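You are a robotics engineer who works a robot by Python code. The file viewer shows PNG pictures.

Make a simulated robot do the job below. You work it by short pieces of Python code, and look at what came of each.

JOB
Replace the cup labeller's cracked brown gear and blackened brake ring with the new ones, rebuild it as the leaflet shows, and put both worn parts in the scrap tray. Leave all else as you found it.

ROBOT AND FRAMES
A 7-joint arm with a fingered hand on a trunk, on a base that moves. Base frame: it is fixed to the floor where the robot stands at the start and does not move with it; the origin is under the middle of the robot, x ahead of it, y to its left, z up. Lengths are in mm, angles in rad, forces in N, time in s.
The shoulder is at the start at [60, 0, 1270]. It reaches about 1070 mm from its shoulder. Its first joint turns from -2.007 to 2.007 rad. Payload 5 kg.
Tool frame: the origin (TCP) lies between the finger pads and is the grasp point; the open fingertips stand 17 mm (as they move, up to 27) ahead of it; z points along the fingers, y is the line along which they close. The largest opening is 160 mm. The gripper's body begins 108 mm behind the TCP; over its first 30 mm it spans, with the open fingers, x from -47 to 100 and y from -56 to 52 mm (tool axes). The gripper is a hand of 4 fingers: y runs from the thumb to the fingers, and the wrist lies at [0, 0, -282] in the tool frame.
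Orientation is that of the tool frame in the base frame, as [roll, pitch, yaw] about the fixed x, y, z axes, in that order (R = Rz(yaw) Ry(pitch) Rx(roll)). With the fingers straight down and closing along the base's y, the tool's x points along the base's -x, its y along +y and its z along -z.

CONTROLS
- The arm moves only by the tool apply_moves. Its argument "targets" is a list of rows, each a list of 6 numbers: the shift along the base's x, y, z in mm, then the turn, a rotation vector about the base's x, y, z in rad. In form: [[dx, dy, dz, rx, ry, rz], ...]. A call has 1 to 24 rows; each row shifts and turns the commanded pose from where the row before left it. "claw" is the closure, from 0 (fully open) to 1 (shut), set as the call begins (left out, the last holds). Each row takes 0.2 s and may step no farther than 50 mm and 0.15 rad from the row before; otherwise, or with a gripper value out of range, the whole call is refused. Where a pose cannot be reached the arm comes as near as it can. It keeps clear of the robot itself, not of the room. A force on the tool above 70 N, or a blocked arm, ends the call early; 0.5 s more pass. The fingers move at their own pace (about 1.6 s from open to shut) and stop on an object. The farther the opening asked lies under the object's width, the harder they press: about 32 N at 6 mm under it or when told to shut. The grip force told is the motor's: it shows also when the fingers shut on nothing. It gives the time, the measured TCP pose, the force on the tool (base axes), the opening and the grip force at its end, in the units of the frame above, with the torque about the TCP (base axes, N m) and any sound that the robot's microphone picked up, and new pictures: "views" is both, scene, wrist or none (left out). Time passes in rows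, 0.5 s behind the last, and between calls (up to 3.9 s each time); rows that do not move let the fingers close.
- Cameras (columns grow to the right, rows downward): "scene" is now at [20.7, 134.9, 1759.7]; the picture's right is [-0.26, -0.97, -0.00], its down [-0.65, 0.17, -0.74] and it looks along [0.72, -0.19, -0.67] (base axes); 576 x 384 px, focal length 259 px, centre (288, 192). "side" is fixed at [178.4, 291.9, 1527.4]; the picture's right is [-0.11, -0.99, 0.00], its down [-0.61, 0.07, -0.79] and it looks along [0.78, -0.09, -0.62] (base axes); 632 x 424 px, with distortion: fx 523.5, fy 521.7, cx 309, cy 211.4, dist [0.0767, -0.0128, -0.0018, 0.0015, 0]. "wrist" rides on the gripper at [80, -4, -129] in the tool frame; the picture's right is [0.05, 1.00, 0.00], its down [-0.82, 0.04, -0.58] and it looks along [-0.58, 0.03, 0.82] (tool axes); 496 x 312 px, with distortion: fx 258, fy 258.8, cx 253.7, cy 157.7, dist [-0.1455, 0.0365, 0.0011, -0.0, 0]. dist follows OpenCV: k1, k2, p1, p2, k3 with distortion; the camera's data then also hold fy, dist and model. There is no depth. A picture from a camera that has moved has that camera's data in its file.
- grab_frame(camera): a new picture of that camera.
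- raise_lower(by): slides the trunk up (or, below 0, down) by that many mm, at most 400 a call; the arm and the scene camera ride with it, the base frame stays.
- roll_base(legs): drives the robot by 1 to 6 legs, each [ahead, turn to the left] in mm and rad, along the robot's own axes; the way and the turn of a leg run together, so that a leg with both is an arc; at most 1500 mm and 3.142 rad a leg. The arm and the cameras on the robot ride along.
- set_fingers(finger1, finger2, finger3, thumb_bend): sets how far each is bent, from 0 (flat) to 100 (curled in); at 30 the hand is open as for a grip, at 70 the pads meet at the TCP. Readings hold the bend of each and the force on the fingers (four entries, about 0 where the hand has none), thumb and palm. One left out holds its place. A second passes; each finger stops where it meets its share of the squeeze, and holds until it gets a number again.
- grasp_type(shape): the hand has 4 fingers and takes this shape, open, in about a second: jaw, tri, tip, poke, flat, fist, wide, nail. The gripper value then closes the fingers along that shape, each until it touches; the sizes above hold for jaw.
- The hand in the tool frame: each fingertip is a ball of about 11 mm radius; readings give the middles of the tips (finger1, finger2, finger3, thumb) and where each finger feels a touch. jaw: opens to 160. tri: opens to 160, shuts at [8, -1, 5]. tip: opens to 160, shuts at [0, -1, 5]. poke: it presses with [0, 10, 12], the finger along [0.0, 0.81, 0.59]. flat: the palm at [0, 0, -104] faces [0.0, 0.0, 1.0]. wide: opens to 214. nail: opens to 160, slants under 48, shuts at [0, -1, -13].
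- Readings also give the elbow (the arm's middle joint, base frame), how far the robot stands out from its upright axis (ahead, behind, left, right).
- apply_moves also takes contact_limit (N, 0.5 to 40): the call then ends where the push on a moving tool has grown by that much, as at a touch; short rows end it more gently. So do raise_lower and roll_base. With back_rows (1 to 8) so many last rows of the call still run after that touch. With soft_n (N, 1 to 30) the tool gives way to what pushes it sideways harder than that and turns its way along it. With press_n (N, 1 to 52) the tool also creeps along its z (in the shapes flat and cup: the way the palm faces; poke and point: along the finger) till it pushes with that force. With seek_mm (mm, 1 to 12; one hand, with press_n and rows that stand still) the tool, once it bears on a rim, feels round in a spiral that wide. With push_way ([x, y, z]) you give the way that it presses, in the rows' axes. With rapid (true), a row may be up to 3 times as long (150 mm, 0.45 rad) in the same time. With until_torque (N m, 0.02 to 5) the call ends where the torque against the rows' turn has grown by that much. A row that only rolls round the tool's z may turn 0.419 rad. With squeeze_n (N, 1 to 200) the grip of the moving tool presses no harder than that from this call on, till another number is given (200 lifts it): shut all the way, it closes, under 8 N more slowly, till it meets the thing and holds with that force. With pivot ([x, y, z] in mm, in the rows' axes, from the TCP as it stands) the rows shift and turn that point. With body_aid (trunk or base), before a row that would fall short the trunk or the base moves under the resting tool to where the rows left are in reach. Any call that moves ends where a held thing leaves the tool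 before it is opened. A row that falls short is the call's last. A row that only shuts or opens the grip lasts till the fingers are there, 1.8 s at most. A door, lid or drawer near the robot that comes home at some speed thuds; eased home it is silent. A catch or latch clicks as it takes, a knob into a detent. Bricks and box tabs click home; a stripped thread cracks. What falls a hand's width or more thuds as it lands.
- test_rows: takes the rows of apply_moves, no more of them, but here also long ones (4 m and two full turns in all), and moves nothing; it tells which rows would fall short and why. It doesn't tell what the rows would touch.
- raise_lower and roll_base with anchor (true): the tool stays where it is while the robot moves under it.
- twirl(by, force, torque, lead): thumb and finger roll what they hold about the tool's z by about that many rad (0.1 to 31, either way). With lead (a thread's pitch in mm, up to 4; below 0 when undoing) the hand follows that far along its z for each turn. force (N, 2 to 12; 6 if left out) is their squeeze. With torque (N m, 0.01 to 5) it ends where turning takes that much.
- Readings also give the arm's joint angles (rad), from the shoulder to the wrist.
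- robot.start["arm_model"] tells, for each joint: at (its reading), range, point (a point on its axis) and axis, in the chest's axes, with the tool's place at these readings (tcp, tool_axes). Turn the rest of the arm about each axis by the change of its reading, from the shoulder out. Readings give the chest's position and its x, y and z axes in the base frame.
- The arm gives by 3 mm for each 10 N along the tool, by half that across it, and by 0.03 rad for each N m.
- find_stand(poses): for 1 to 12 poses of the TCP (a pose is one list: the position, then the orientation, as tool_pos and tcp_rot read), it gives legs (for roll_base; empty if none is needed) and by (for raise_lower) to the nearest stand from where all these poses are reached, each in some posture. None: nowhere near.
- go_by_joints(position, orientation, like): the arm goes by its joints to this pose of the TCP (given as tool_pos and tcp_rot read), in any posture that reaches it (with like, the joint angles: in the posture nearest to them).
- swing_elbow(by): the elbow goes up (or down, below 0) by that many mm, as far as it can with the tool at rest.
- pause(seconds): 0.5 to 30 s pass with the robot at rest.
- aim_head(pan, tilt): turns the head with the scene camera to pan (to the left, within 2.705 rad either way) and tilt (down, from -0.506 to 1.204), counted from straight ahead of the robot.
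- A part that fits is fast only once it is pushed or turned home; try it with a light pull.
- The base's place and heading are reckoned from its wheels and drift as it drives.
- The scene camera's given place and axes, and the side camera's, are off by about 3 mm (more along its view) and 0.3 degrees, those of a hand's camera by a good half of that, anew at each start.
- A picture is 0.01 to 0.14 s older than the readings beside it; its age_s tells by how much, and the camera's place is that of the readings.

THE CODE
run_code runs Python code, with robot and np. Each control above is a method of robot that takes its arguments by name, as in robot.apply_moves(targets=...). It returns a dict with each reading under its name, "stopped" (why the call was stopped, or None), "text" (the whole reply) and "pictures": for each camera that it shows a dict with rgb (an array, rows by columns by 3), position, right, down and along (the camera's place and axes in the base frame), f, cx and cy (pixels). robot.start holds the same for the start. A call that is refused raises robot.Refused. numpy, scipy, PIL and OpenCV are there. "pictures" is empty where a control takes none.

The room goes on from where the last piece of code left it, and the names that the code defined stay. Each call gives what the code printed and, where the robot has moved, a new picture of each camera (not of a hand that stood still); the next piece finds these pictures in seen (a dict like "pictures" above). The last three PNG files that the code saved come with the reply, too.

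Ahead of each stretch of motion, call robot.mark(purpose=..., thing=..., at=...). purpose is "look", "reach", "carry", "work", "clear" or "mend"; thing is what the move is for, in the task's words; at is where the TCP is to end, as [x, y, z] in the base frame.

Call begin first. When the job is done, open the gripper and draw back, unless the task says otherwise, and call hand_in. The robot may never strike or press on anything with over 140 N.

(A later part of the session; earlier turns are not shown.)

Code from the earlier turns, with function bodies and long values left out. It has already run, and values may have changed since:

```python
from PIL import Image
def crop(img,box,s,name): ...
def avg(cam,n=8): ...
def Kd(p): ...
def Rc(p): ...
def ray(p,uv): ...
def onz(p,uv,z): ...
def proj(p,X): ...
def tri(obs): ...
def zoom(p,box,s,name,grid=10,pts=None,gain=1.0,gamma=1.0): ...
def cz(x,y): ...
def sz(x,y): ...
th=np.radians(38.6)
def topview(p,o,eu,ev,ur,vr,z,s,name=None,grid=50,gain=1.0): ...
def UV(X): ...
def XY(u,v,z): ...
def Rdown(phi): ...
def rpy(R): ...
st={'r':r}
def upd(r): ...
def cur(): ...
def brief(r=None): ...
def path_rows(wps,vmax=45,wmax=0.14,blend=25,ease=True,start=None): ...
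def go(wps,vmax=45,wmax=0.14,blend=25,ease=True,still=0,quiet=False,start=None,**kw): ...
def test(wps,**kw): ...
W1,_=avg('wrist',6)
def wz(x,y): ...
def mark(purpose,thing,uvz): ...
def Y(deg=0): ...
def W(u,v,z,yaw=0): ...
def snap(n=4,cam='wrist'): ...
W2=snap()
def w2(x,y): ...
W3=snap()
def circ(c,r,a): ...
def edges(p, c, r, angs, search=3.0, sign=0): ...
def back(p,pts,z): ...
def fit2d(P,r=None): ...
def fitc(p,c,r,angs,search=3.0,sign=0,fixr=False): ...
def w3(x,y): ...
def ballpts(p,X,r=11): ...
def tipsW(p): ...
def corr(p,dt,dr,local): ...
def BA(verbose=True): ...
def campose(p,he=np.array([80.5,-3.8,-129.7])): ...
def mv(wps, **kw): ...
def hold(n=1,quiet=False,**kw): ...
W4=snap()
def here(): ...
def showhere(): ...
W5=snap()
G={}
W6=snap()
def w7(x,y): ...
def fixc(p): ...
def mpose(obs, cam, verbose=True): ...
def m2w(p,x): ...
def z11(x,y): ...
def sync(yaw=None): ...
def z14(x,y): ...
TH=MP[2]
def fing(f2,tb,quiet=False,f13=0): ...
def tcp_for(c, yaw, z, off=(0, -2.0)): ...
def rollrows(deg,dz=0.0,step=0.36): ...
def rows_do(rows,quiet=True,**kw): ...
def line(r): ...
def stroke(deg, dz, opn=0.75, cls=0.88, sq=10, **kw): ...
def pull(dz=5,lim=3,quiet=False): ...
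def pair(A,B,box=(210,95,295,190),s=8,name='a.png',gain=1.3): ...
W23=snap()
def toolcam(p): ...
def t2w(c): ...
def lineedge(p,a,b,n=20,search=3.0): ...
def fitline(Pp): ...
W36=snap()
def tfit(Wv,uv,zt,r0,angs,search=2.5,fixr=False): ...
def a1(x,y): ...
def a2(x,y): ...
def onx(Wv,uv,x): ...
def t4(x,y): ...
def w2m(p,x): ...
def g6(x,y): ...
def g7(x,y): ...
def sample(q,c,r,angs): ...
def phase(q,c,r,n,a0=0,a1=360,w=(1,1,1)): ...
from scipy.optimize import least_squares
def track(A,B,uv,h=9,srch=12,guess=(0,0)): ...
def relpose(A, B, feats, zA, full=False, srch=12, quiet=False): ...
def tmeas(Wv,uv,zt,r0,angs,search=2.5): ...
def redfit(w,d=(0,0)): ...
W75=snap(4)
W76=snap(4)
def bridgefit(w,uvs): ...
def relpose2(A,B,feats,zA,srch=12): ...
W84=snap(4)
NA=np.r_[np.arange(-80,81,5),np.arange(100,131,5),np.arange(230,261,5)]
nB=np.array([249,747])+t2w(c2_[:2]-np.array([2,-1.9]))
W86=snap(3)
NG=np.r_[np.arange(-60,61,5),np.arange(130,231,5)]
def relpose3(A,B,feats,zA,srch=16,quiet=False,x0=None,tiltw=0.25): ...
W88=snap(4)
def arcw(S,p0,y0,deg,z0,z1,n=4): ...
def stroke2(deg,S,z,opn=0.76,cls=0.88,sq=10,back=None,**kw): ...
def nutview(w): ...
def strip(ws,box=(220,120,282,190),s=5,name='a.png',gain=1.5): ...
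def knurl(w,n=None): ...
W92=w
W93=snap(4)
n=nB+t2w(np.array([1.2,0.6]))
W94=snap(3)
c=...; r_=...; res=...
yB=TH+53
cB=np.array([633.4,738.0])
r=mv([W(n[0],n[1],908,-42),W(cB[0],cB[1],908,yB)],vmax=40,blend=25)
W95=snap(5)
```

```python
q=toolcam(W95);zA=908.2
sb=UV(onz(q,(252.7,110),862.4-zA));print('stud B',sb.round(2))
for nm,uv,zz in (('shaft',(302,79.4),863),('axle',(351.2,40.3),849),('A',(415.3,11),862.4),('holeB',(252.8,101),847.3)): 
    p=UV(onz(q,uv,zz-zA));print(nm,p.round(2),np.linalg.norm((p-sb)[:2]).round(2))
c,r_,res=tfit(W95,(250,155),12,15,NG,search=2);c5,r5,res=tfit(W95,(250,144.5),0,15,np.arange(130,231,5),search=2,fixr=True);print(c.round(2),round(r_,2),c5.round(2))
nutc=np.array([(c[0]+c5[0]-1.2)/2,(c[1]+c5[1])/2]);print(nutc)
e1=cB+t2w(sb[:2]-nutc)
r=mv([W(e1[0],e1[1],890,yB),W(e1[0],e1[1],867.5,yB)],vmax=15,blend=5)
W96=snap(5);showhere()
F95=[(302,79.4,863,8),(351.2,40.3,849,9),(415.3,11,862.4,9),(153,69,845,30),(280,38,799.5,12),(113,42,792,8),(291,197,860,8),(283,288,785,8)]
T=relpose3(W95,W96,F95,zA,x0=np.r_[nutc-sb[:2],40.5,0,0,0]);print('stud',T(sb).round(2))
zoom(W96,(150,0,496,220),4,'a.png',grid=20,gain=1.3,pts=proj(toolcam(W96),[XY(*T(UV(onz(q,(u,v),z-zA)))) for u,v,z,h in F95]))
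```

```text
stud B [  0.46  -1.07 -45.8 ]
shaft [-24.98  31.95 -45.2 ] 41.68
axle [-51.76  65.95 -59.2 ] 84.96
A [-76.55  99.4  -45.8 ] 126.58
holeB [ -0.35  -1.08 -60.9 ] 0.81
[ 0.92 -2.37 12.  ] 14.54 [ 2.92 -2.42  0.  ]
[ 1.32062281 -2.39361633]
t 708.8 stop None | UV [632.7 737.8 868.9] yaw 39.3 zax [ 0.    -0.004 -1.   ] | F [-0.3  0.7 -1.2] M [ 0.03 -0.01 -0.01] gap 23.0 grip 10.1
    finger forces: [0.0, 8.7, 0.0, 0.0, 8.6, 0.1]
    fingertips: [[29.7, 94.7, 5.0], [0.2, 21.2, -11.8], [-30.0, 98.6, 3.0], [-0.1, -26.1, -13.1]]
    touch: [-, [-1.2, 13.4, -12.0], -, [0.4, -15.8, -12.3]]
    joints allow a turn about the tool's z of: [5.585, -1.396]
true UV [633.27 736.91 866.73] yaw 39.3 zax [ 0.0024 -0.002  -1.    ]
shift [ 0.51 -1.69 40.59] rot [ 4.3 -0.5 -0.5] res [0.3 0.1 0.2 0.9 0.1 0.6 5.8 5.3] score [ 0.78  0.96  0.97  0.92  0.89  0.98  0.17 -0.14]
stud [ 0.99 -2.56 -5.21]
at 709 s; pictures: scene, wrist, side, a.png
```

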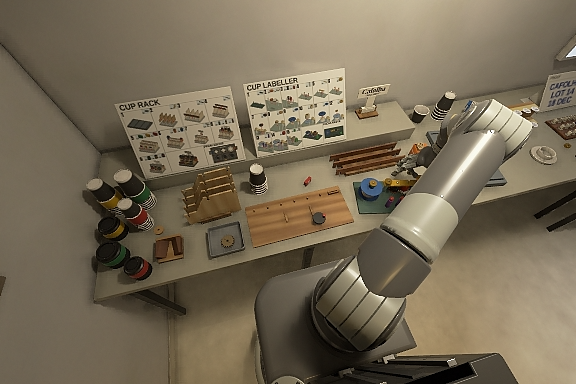

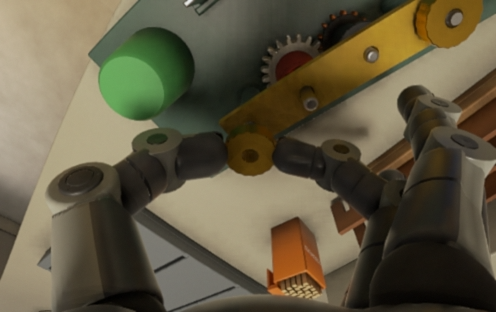

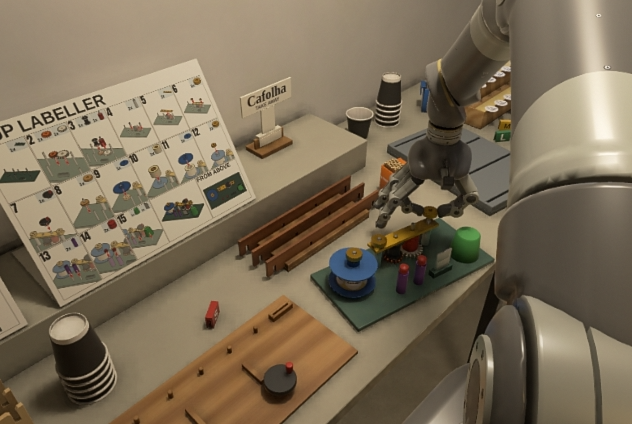

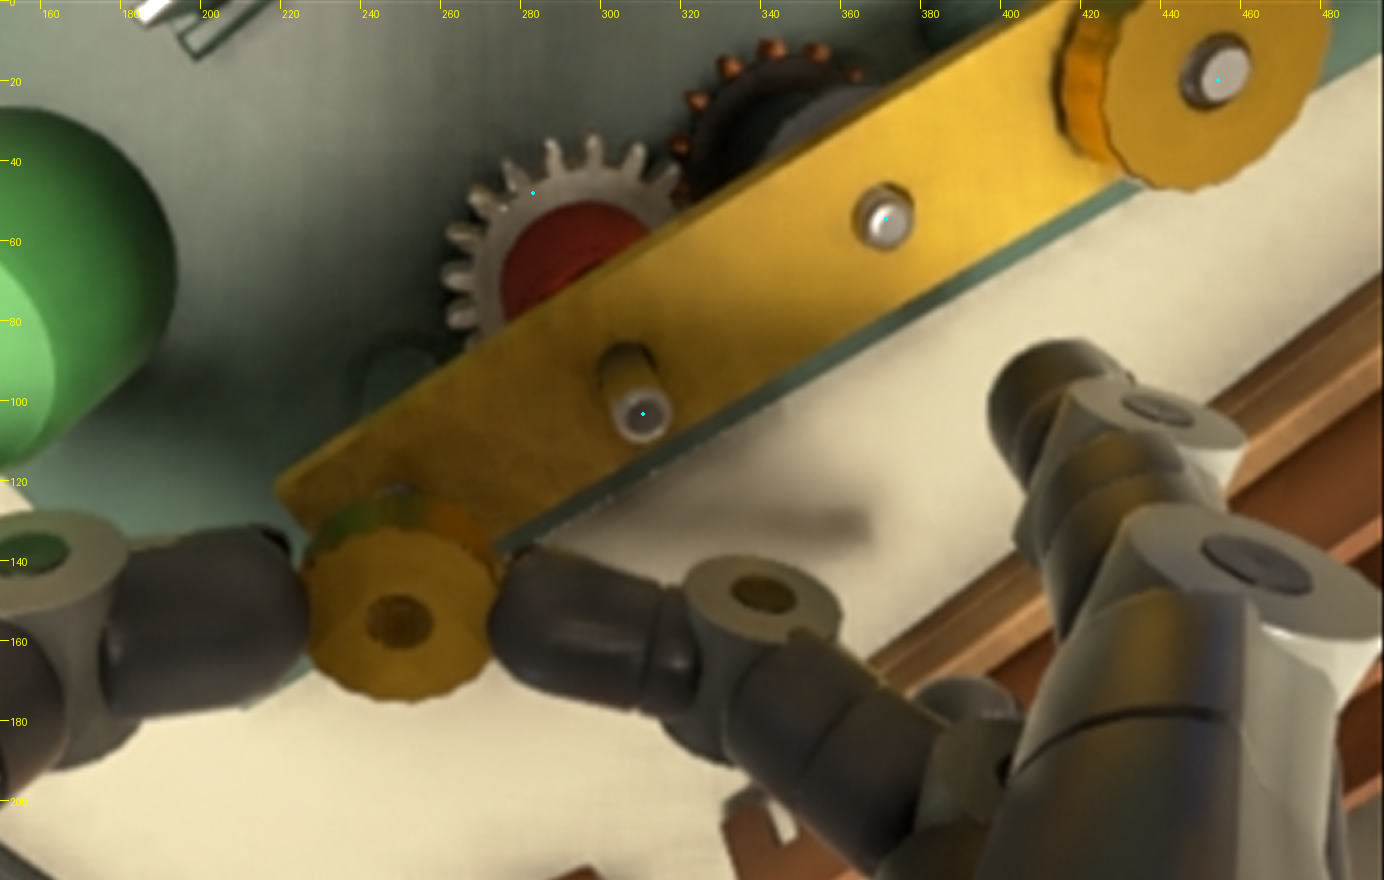

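```python
e2=e1+t2w(np.array([-0.2,-0.1]))
r=mv([W(e2[0],e2[1],866,yB),W(e2[0],e2[1],849.5,yB)],vmax=2,contact_limit=3.5,ease=True,blend=0)
W97=snap(4);showhere()
T=relpose3(W95,W97,F95[:6],zA,x0=np.r_[nutc-sb[:2],zA-cur()[0][2],0,0,0]);print('stud',T(sb).round(2))
pair(W23,W97,box=(200,100,300,200),s=7,gain=1.5)
```

```text
t 711.3 stop stopped in row 10: the force on the tool changed by as much as was asked; the commanded pose now lies on the row's line, as far along as the tool got | UV [633.  737.9 854.3] yaw 39.4 zax [-0.004  0.005 -1.   ] | F [ 1.6 -0.5  1.1] M [ 0.02  0.04 -0.03] gap 23.2 grip 9.7
    finger forces: [0.0, 8.6, 0.1, 0.1, 10.5, 0.1]
    fingertips: [[29.7, 94.7, 5.0], [0.2, 21.2, -11.8], [-30.0, 98.6, 3.0], [-0.1, -26.1, -13.1]]
    touch: [-, [-0.7, 12.6, -12.2], -, [1.2, -15.7, -12.7]]
    joints allow a turn about the tool's z of: [5.585, -1.396]
    stopped in row 10: the force on the tool changed by as much as was asked; the commanded pose now lies on the row's line, as far along as the tool got
true UV [632.42 737.6  853.92] yaw 39.25 zax [-0.0049  0.002  -1.    ]
shift [ 0.81 -1.2  53.17] rot [-2.8 -1.8  1.3] res [0.8 0.1 0.3 1.1 0.6 0.6] score [0.54 0.95 0.96 0.89 0.89 0.97]
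stud [ 1.36 -2.39  7.38]
at 711 s; pictures: scene, wrist, side, a.png
```

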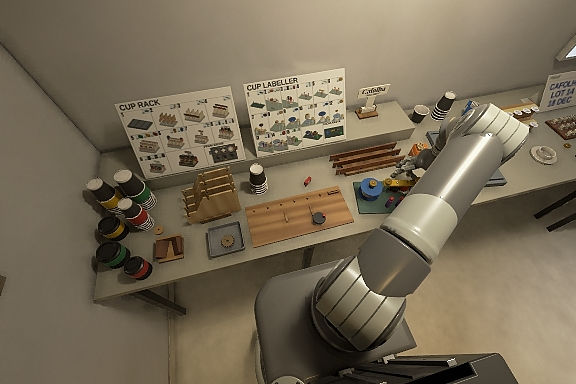

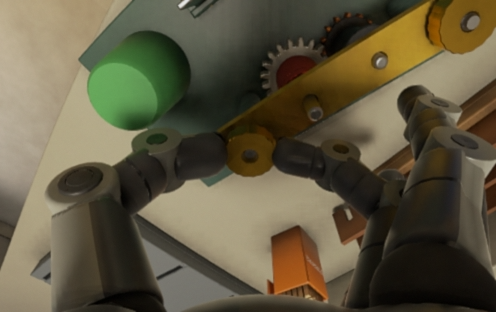

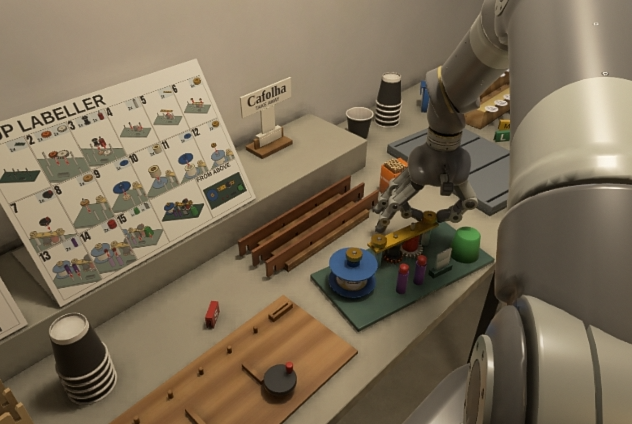

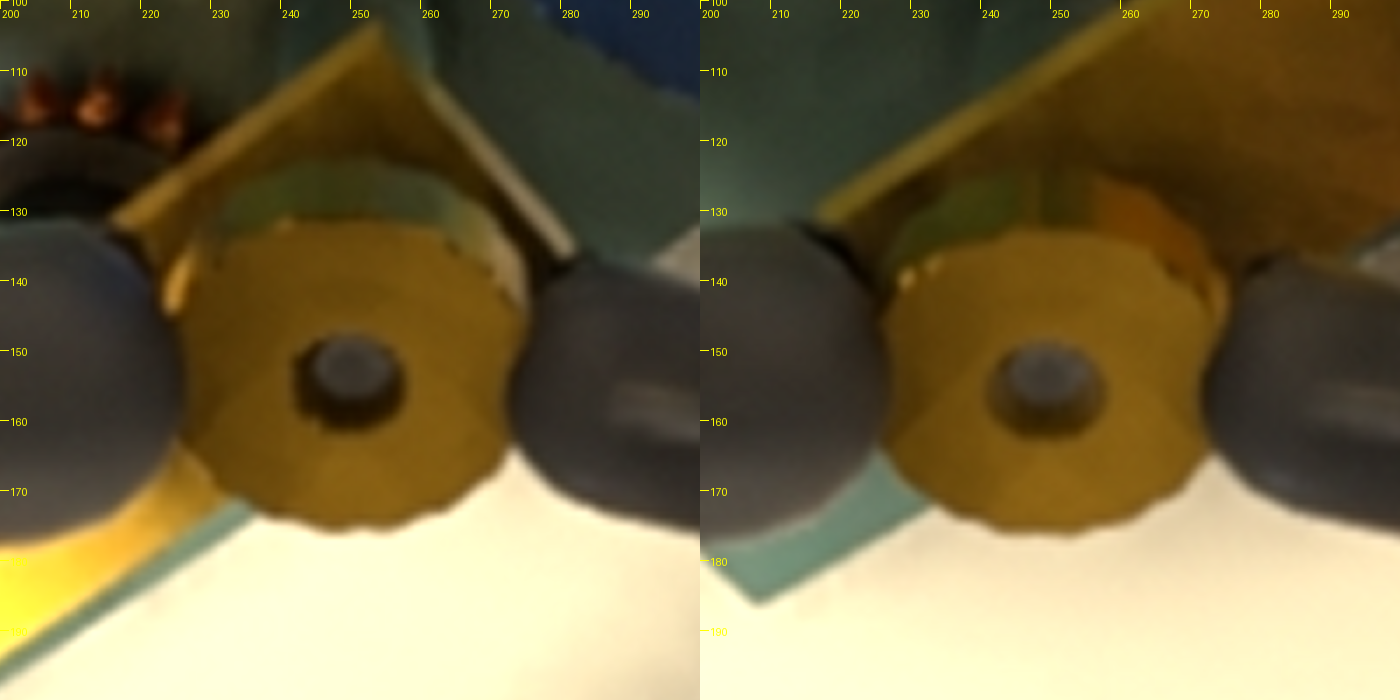

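```python
st['cmd']=(XY(e2[0],e2[1],853.3),Y(yB));print(e2)
SB=e2+t2w(np.array([-0.3,-0.8]));print(SB)
mark('work','nut',(SB[0],SB[1],848))
rows=rollrows(-108,step=0.25)
r=rows_do([[0,0,-0.8,0,0,0]]+rows,until_torque=0.15);line(r)
NV=[snap(2)];z=852.2
for i in range(4):
    z-=0.37
    r=stroke2(-108,SB,z,until_torque=0.15)
    w=snap(2);NV.append(w);print(nutview(w)[0].round(1))
    if r['stopped']: break
strip(NV)
```

```text
[631.79838703 738.25416703]
[632.08459451 737.44912959]
  t 713.6 UV [633.5 739.3 855. ] F [5.5 0.8 1.1] Mz -0.01 gap 23.2 touch [None, [-0.8, 14.5, -12.7], None, [0.8, -15.4, -13.5]] []
  t 719.5 UV [633.2 738.5 854.3] F [3.9 3.1 0.2] Mz 0.03 gap 24.5 touch [None, [-0.1, 14.4, -12.2], None, [-1.5, -15.3, -14.6]] []
[ 2.4 -1.8 12. ]
  t 725.3 UV [632.8 738.5 853.7] F [ 3.8  4.5 -0.2] Mz 0.02 gap 23.9 touch [None, [-0.8, 14.0, -11.6], None, [1.7, -15.2, -14.1]] []
[ 2.4 -2.  12. ]
  t 730.9 UV [632.8 738.7 851.3] F [ 2.6  5.6 -0.2] Mz 0.02 gap 24.0 touch [None, [-1.0, 14.5, -12.1], None, [-2.0, -14.9, -13.4]] []
[ 2.9 -1.7 12. ]
  t 736.8 UV [633.8 738.7 853. ] F [3.3 4.5 0.1] Mz 0.03 gap 23.6 touch [None, [-0.3, 13.8, -12.2], None, [-0.6, -15.0, -13.5]] []
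[ 2.7 -2.  12. ]
at 737 s; pictures: scene, wrist, side, a.png
```

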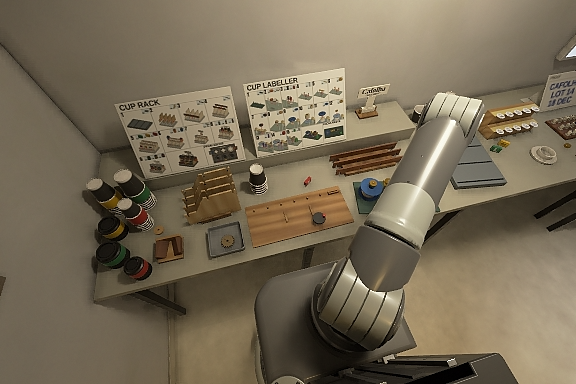

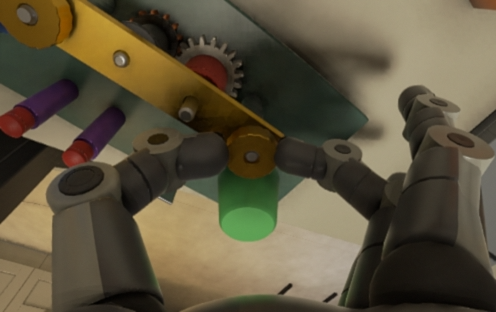

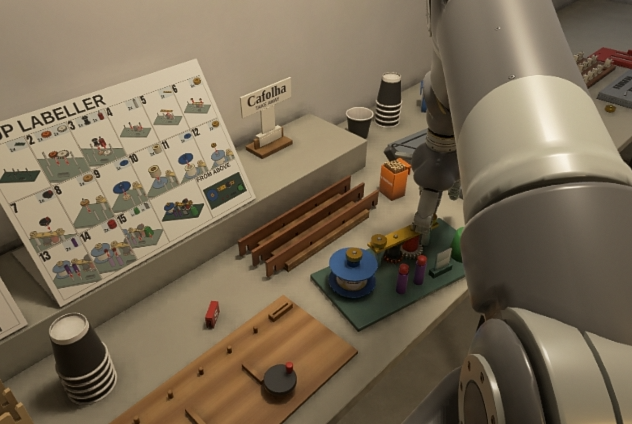

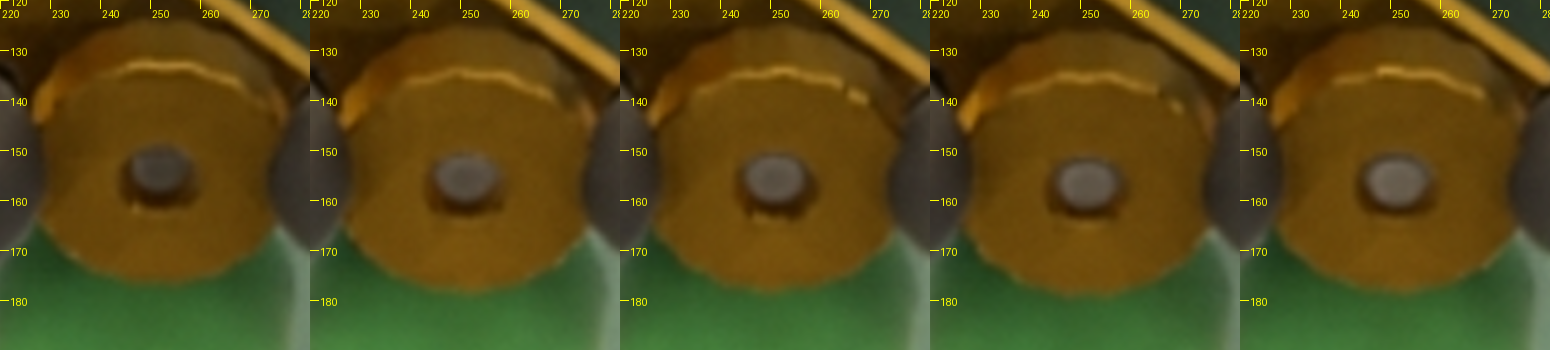

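```python
SB=np.array([633.1,738.5]);NV=[]
for i in range(11):
    z=max(z-0.37,847.3)
    hard=i>=7
    r=stroke2(-108,SB,z,until_torque=0.2 if hard else 0.1,**(dict(cls=0.93,sq=20) if hard else {}))
    w=snap(2);NV.append(w)
    if r['stopped'] or abs(r['moment'][2])>0.09: break
strip(NV[-5:])
```

```text
t 742.5 UV [634.3 738.  852.2] F [2.5 1.3 0.3] Mz 0.03 gap 24.6 touch [None, [-1.4, 14.1, -11.2], None, [0.0, -15.8, -14.6]] []
  t 747.7 UV [634.2 737.2 851.8] F [ 3.  -1.2 -0.2] Mz 0.07 gap 23.8 touch [None, [-0.2, 14.3, -12.4], None, [-0.1, -14.7, -14.2]] []
  t 753.1 UV [634.6 738.9 851.5] F [4.  1.9 0.8] Mz 0.01 gap 23.7 touch [None, [-1.1, 14.2, -11.9], None, [0.9, -15.9, -13.7]] []
  t 758.2 UV [634.6 738.7 850.8] F [ 2.  -0.5 -0.7] Mz 0.02 gap 24.0 touch [None, [1.1, 13.9, -12.5], None, [-1.1, -15.8, -13.8]] []
  t 763.6 UV [634.6 739.  850.2] F [ 3.  -0.3  0.3] Mz 0.06 gap 23.9 touch [None, [-1.6, 13.9, -12.1], None, [1.1, -15.8, -14.5]] []
  t 769.0 UV [633.5 736.8 849.8] F [ 3.3 -0.7  1. ] Mz 0.0 gap 24.1 touch [None, [1.3, 13.8, -12.6], None, [-0.6, -15.4, -14.3]] []
  t 774.1 UV [634.7 736.6 849.5] F [ 3.8 -1.  -0.1] Mz -0.01 gap 23.9 touch [None, [-1.2, 13.9, -12.2], None, [0.1, -14.7, -14.1]] []
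  t 779.5 UV [633.9 738.6 849. ] F [ 2.9 -0.  -0.4] Mz 0.02 gap 21.8 touch [None, [1.2, 13.9, -12.4], None, [-1.0, -16.1, -14.2]] []
  t 784.9 UV [635.2 736.5 848.5] F [ 3.6 -0.3  0.1] Mz 0.12 gap 22.2 touch [None, [-1.0, 14.5, -12.3], None, [0.7, -15.5, -14.4]] []
at 785 s; pictures: scene, wrist, side, a.png
```

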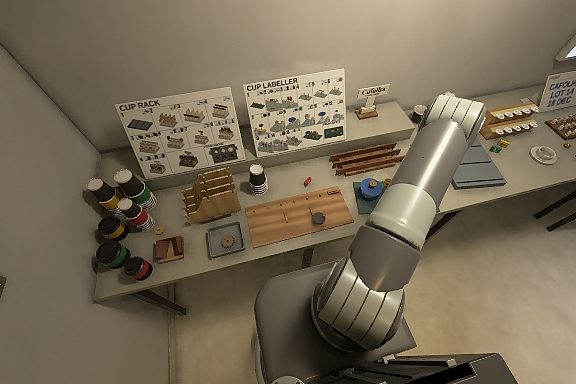

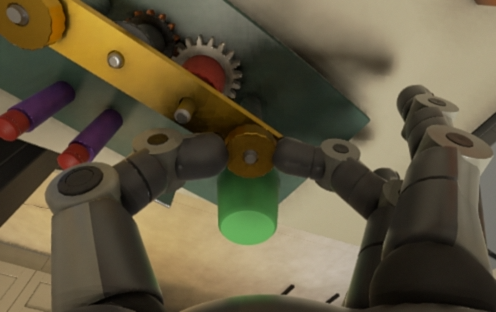

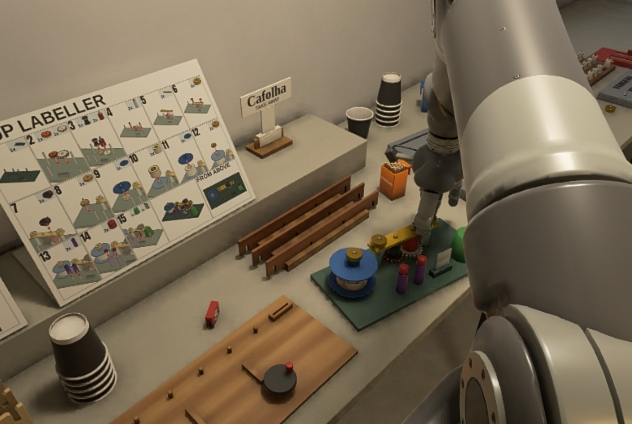

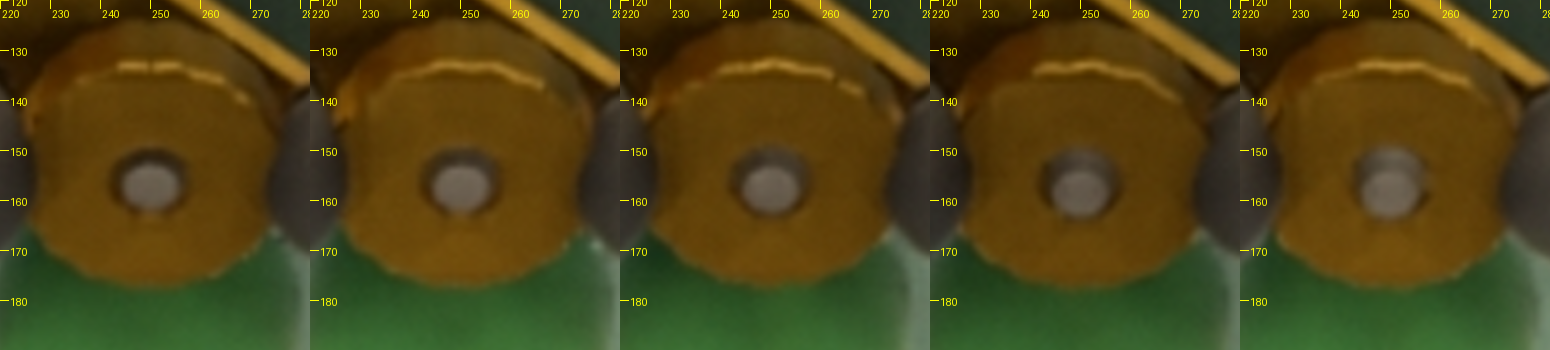

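```python
r=stroke2(-38,np.array([633.8,738.3]),847.3,cls=0.93,sq=20,until_torque=0.2,back=-40)
W98=snap(3)
strip([NV[-1],W98,W92],box=(210,110,290,195),s=6,name='a.png',gain=1.7)
for n_ in range(1,8):
    w=globals()['W%d'%n_]
    p,R=campose(w);print(n_,UV(p).round(1),round(float(np.degrees(np.arctan2(R[1,1],R[0,1])-th)),1),UV(R[:,2]).round(2),w['tips'][[1,3]].tolist() if 'tips' in w else None)
ims=[zoom(globals()['W%d'%n_],(100,30,400,270),1.75,None,grid=20,gain=1.3) for n_ in range(2,8)]
im=Image.new('RGB',(ims[0].width*3,ims[0].height*2))
for i,a in enumerate(ims): im.paste(a,((i%3)*a.width,(i//3)*a.height))
im.save('b.png')
```

```text
t 789.4 stop stopped in row 4: the torque grew by the amount asked; the commanded pose is now the measured one | UV [633.3 737.9 847.5] yaw -65.9 zax [ 0.003  0.005 -1.   ] | F [-1.  -0.1  0.7] M [ 0.02 -0.03  0.32] gap 22.3 grip 20.0
    finger forces: [0.0, 19.4, 0.0, 0.1, 19.6, 0.0]
    fingertips: [[29.9, 97.9, 2.8], [0.1, 20.9, -11.8], [-30.3, 99.3, 3.2], [0.5, -25.0, -14.3]]
    touch: [-, [-1.4, 13.8, -11.5], -, [0.7, -16.1, -14.1]]
    joints allow a turn about the tool's z of: [3.665, -3.316]
    stopped in row 4: the torque grew by the amount asked; the commanded pose is now the measured one
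  t 789.4 UV [633.3 737.9 847.5] F [-1.  -0.1  0.7] Mz 0.32 gap 22.3 touch [None, [-1.4, 13.8, -11.5], None, [0.7, -16.1, -14.1]] []
1 [ 414.4  715.4 1045.1] 0.3 [ 0.  0. -1.] None
2 [504.1 729.4 973.8] -0.2 [-0. -0. -1.] [[0.1, 44.8, 5.4], [-0.1, -54.3, 5.4]]
3 [584.6 741.2 914. ] 0.2 [ 0. -0. -1.] [[0.2, 43.7, 6.5], [-0.2, -46.8, 3.9]]
4 [591.4 742.  873. ] 0.3 [ 0. -0. -1.] [[0.2, 43.7, 6.5], [-0.2, -46.8, 3.9]]
5 [593.7 744.4 870.8] 0.2 [ 0. -0. -1.] [[-0.2, 32.1, 6.6], [0.4, -36.5, 4.6]]
6 [594.2 744.5 905.9] 0.3 [ 0. -0. -1.] [[-0.2, 32.1, 6.6], [0.1, -35.2, 4.5]]
7 [506.7 741.7 904. ] -0.2 [-0.01  0.   -1.  ] [[0.2, 31.9, 6.2], [0.1, -34.5, 4.3]]
at 789 s; pictures: scene, wrist, side, a.png, b.png
```

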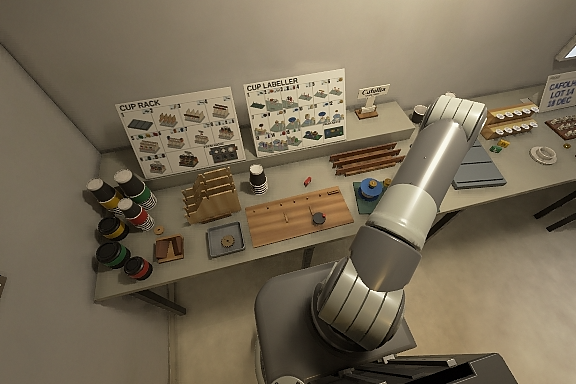

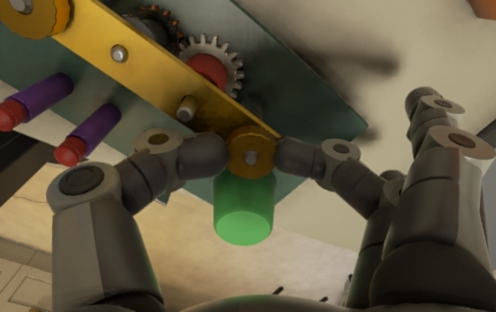

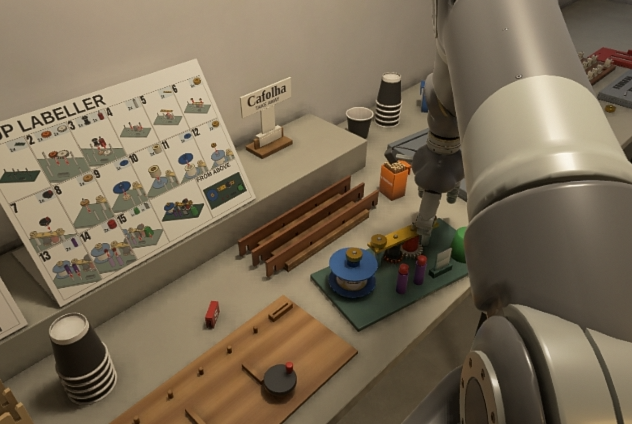

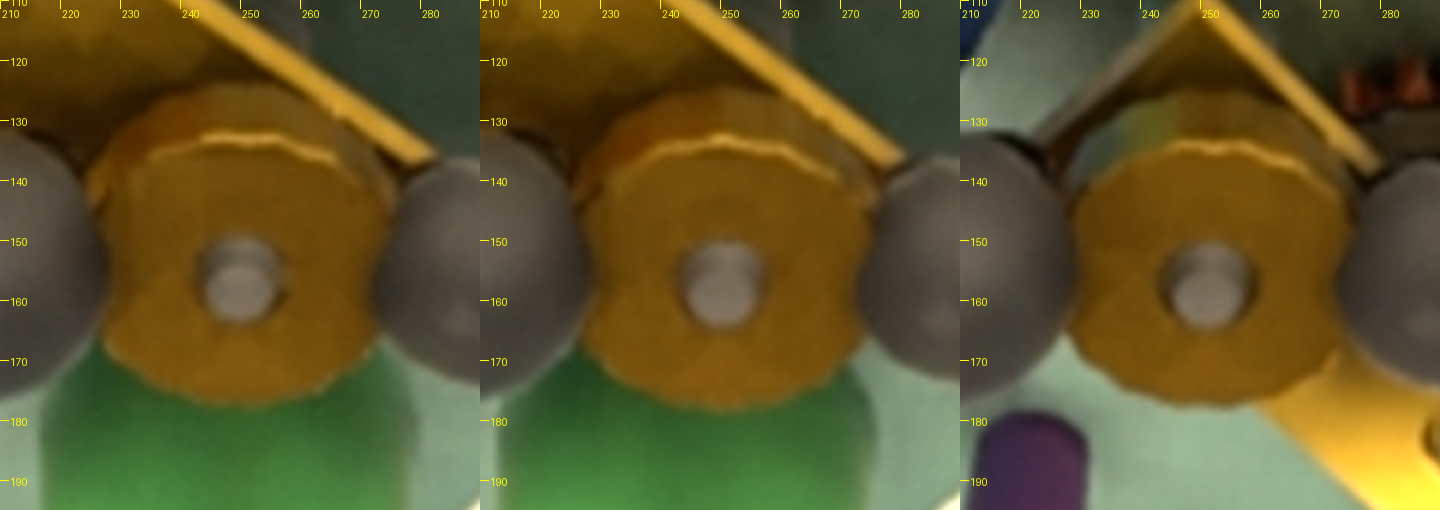

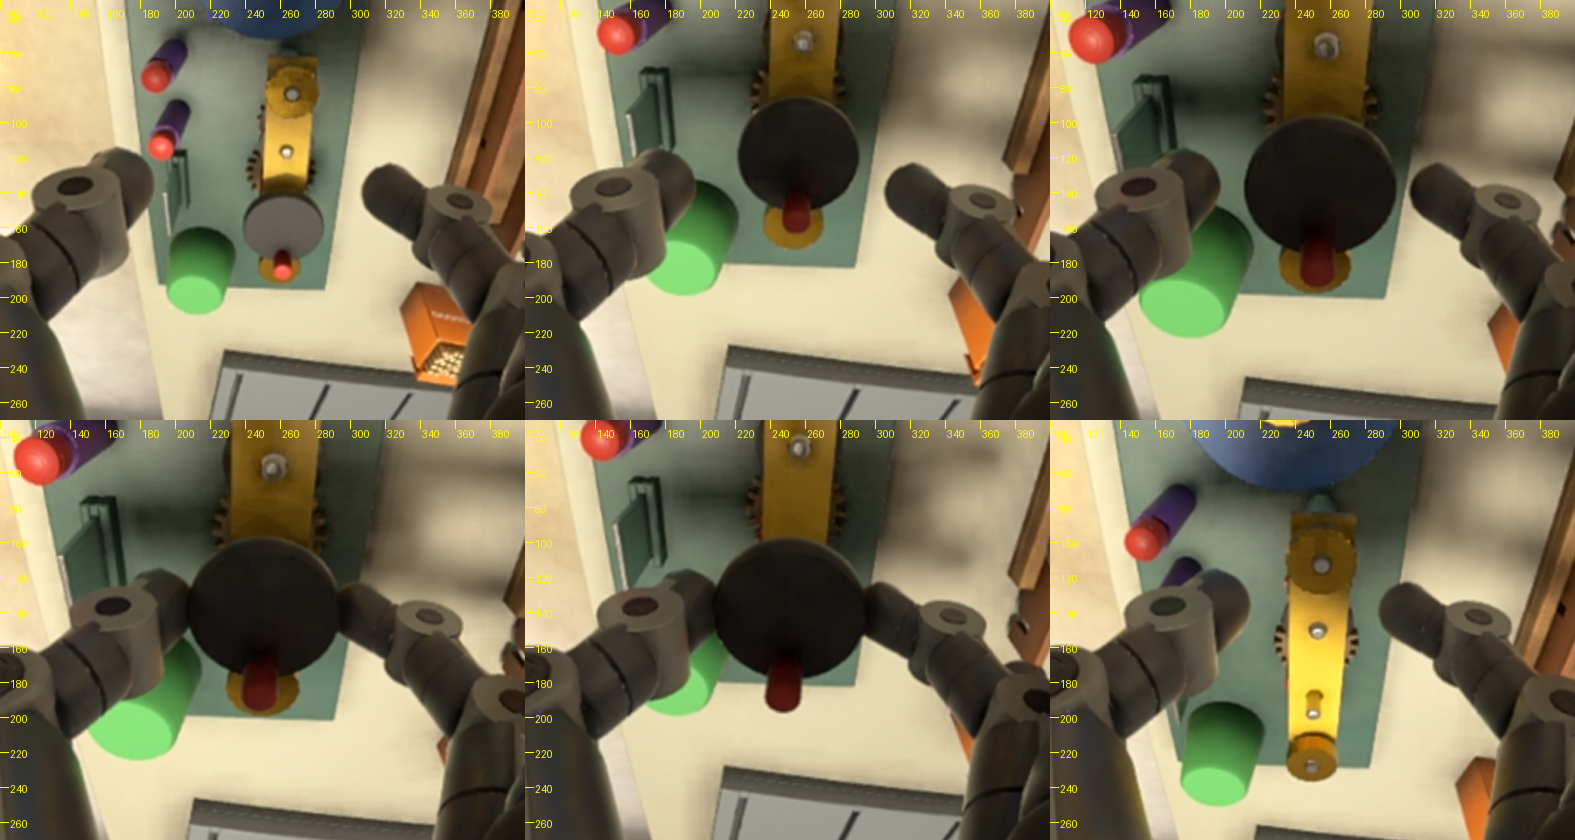

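```python
for w,uv in ((W93,(55,65)),(W94,(50,68))):
    p,R=campose(w);zz=UV(p)[2];yaw=float(np.degrees(np.arctan2(R[1,1],R[0,1])-th))
    c,r_,res=tfit(w,uv,811-zz,26,np.r_[np.arange(40,300,6)],search=4)
    print(c.round(1),round(r_,2),np.abs(res).max().round(2),UV(p)[:2]+UV(Y(yaw)@Y(0).T@XY(c[0]-2,c[1]+1.4,0))[:2])
st['cmd']=(XY(633.3,737.9,847.5),Y(-65.4))
```

```text
[ -42.9 -105.3    5.5] 27.34 0.42 [190.62242994 701.47197608]
[ -43.1 -105.6    8.9] 27.42 0.61 [191.15476227 700.38947834]
at 789 s; pictures: none, as the robot has not moved
```

```python
mark('clear','nut',(633.3,737.9,900))
r=hold(1,claw=0.76,quiet=True)
r=mv([W(633.3,737.9,885,-65.4)],vmax=25,quiet=True,ease=False)
ck=np.array([192.5,698.5])
mark('reach','crank',(ck[0],ck[1],807))
r=mv([W(630,737,908,-62),W(ck[0]+30,ck[1],905,0),W(ck[0],ck[1],870,0),W(ck[0],ck[1],824,0)],vmax=44,blend=25,claw=0.655)
showhere()
W99=snap(4)
CA=np.r_[np.arange(25,336,5)]
c,r_,res=tfit(W99,(251,130),811-824,26,CA,search=5);print(c.round(2),round(r_,2),np.abs(res).max().round(2))
zoom(W99,(150,50,360,220),6,'a.png',grid=10,gain=1.4)
```

```text
t 794.8 stop None | UV [193.8 697.5 823.9] yaw -0.8 zax [-0.001  0.006 -1.   ] | F [ 0.4 -1.   0.1] M [-0.02  0.    0.02] gap 55.1 grip 0.0
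    finger forces: [0.0, 0.1, 0.0, 0.0, 0.1, 0.0]
    fingertips: [[29.8, 125.3, -14.8], [-0.5, 38.2, -6.0], [-29.0, 123.3, -14.8], [0.0, -41.0, -7.9]]
    joints allow a turn about the tool's z of: [4.712, -3.84]
true UV [193.36 696.54 822.48] yaw -0.95 zax [-0.0066  0.0034 -1.    ]
[ -2.25  -1.75 -13.  ] 25.82 0.25
at 795 s; pictures: scene, wrist, side, a.png
```

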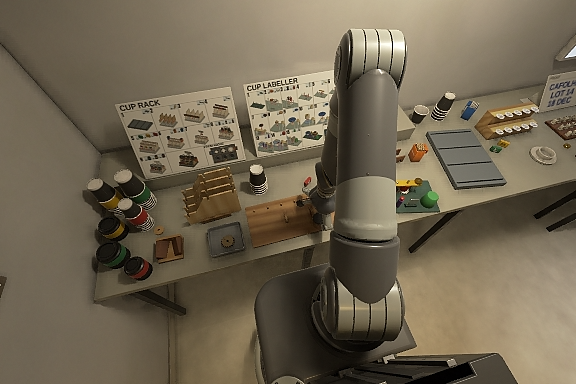

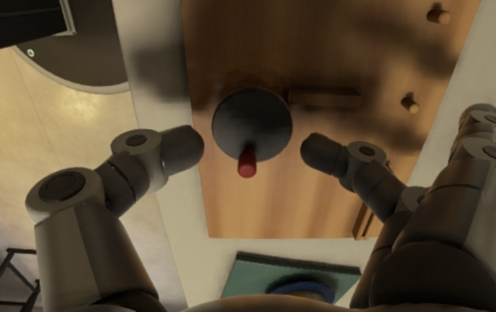

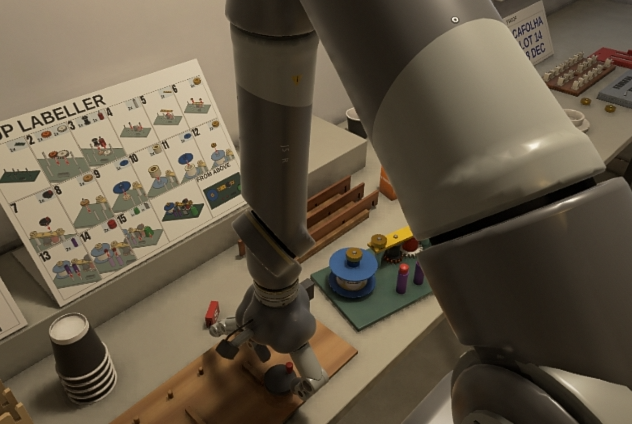

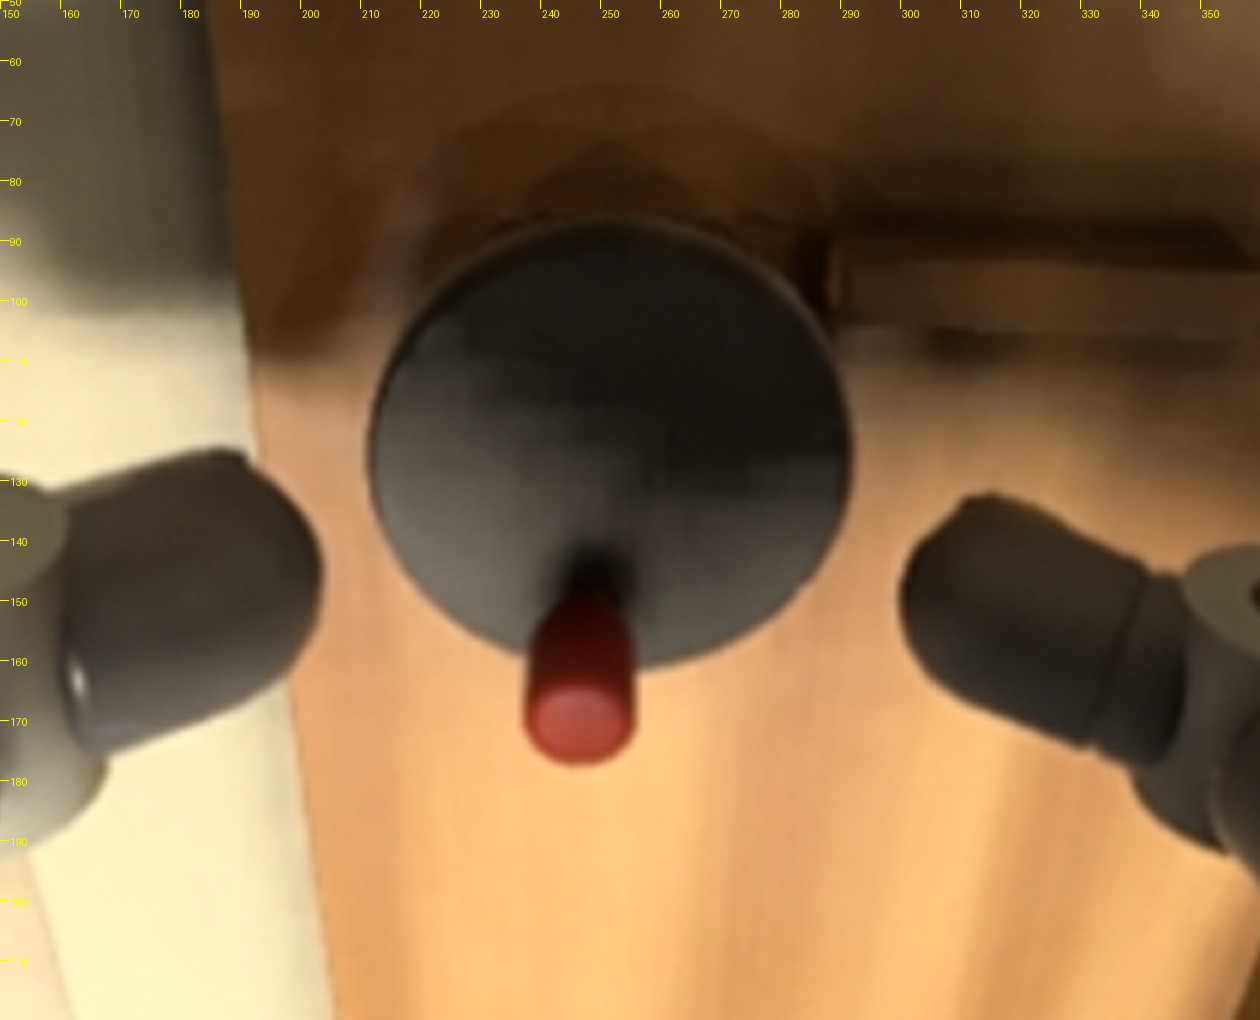

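```python
CT=np.r_[np.arange(-100,-24,4),np.arange(25,101,4)]
for zt in (-14,-12.2,-10):
    c,r_,res=tfit(W99,(251.5,127),zt,26,CT,search=3);print(c.round(2),round(r_,2),np.abs(res).max().round(2))
for w,uv,zt in ((W5,(250.5,140),0),(W6,(250.5,140),0),(W4,(254,140),-1)):
    c_,r_,res=tfit(w,uv,zt,26,np.r_[np.arange(-70,-24,4),np.arange(25,71,4),np.arange(110,140,4),np.arange(220,250,4)],search=3);print('old',c_.round(2),round(r_,2),np.abs(res).max().round(2))
c,r_,res=tfit(W99,(251.5,127),-12.2,26,CT,search=3)
k=ck+t2w(c[:2]-np.array([1.6,-1.6]));print(k)
```

```text
[ -1.    -1.78 -14.  ] 25.67 0.01
[ -1.99  -1.82 -12.2 ] 25.35 0.0
[ -3.2   -1.85 -10.  ] 24.96 0.0
old [ 0.06 -2.17  0.  ] 26.13 0.2
old [ 0.42 -1.84  0.  ] 26.29 0.28
old [-0.44 -0.21 -1.  ] 25.86 0.15
[188.91171709 698.28366725]
at 795 s; pictures: none, as the robot has not moved
```

```python
def jointcircle(ws,c0,r0,span=85,skip=None,search=3,its=3,fixr=False):
    # c0 in bench coords; uses the rim's far side in each picture
    x=np.r_[c0,r0].astype(float);qs=[fixc(w) for w in ws]
    for it in range(its):
        E=[]
        for q in qs:
            C=XY(*x[:3]);d=UV(C-np.array(q['position']));a0=np.degrees(np.arctan2(d[1],d[0]))
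            angs=a0+np.arange(-span,span+1,5.0)
            if skip is not None: angs=angs[np.abs((angs-skip[0]+180)%360-180)>skip[1]]
            e=edges(q,x[:3],x[3],angs,search if it==0 else 1.5,0)
            e=e[(e[:,0]>2)&(e[:,0]<q['rgb'].shape[1]-3)&(e[:,1]>2)&(e[:,1]<q['rgb'].shape[0]-3)];E.append(e)
        def f(y):
            out=[]
            for q,e in zip(qs,E):
                Pp=back(q,e,y[2]);out.append(np.linalg.norm(Pp[:,:2]-y[:2],axis=1)-(r0 if fixr else y[3]))
            return np.concatenate(out)
        s=least_squares(f,x,loss='soft_l1',f_scale=0.5);x=s.x
    print(x.round(2),'rms',np.sqrt((s.fun**2).mean()).round(2),[len(e) for e in E]);return x
x=jointcircle([W99,W93,W94,W75,W36,W76],(190,698,810),25.7,skip=(-5,28))
x=jointcircle([W99,W93,W94,W84,W86,W75,W76],(190,698,810),25.7,skip=(-5,28))
```

```text
[190.27 696.   810.35  25.2 ] rms 0.57 [23, 33, 23, 24, 24, 24]
[190.7  695.95 810.96  24.93] rms 0.56 [23, 32, 23, 19, 21, 24, 24]
at 795 s; pictures: none, as the robot has not moved
```

```python
x=jointcircle([W1,W2,W3,W4],(591.8,742,874),25.1,skip=(0,28),search=4)
x=jointcircle([W1,W2,W3,W4],(591.8,742,874),25.1,skip=(0,28),search=4,fixr=True)
CT2=np.r_[np.arange(-70,-24,4),np.arange(25,71,4)]
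for w,uv in ((W3,(255.5,120)),(W4,(254,140)),(W5,(250.5,140))):
    zz=(UV(campose(w)[0])[2]+UV(w['tcp'][0])[2])/2 if 'tcp' in w else UV(campose(w)[0])[2]
    for top in (871,874,877):
        c_,r_,res=tfit(w,uv,top-zz,25.1,np.r_[np.arange(-100,-24,4),np.arange(25,101,4)] if w is not W5 else CT2,search=3);print(round(zz,1),top,c_.round(2),round(r_,2),np.abs(res).max().round(2))
print([k for k in G][:40])
```

```text
[592.06 742.36 871.42  25.79] rms 0.53 [23, 24, 24, 24]
[590.6  742.22 874.33  25.1 ] rms 0.53 [23, 24, 24, 24]
913.7 871 [  8.25   1.7  -42.66] 25.59 0.08
913.7 874 [  6.69   1.6  -39.66] 25.15 0.08
913.7 877 [  5.14   1.49 -36.66] 24.71 0.08
873.1 871 [ 0.65 -0.05 -2.13] 25.82 0.06
873.1 874 [-1.18 -0.15  0.87] 25.24 0.07
873.1 877 [-3.02 -0.25  3.87] 24.65 0.06
871.0 871 [ 0.84 -2.03  0.03] 25.61 0.05
871.0 874 [-1.01 -2.08  3.03] 25.01 0.06
871.0 877 [-2.9  -2.14  6.03] 24.42 0.06
['crank', 'red', 'black', 'gear']
at 795 s; pictures: none, as the robot has not moved
```

```python
k=ck+t2w(np.array([-3.0,-0.2]))
r=mv([W(k[0],k[1],818,0),W(k[0],k[1],806.3,0)],vmax=5,blend=2)
W100=snap(3)
r=hold(4,claw=0.8,squeeze_n=12)
W101=snap(3)
def crankfit(w,uv=(251,146),zt=4.5):
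    c_,r_,res=tfit(w,uv,zt,25.5,np.r_[np.arange(-70,-24,4),np.arange(25,71,4)],search=4);print('crank',c_.round(2),round(r_,2),np.abs(res).max().round(2));return c_
crankfit(W100);crankfit(W101)
pair(W100,W101,box=(190,90,315,215),s=6,gain=1.6)
```

```text
t 796.1 stop None | UV [189.4 697.4 805.4] yaw -0.8 zax [-0.003  0.005 -1.   ] | F [-0.1  0.8  0.1] M [ 0.02 -0.03 -0.01] gap 55.1 grip 0.1
    finger forces: [0.1, 0.0, 0.1, 0.0, 0.0, 0.0]
    fingertips: [[29.8, 125.3, -14.8], [-0.5, 38.2, -6.0], [-29.0, 123.3, -14.8], [0.0, -41.0, -7.9]]
    joints allow a turn about the tool's z of: [4.712, -3.84]
t 797.6 stop None | UV [189.4 697.3 805.6] yaw -0.8 zax [-0.003  0.005 -1.   ] | F [-0.5  0.4 -0.4] M [ 0.04 -0.02  0.  ] gap 40.2 grip 6.1
    mean force: [0.02, -0.13, 0.88]
    finger forces: [0.1, 4.0, 0.0, 0.1, 4.3, 0.0]
    fingertips: [[30.3, 118.2, -8.9], [-0.2, 32.4, -10.9], [-29.5, 113.9, -5.7], [0.2, -34.3, -13.0]]
    touch: [-, [0.2, 22.6, -8.9], -, [2.0, -26.1, -1.3]]
    joints allow a turn about the tool's z of: [4.712, -3.84]
crank [ 1.32 -0.99  4.5 ] 25.32 0.01
crank [ 2.09 -0.61  4.5 ] 24.92 0.35
at 798 s; pictures: scene, wrist, side, a.png
```

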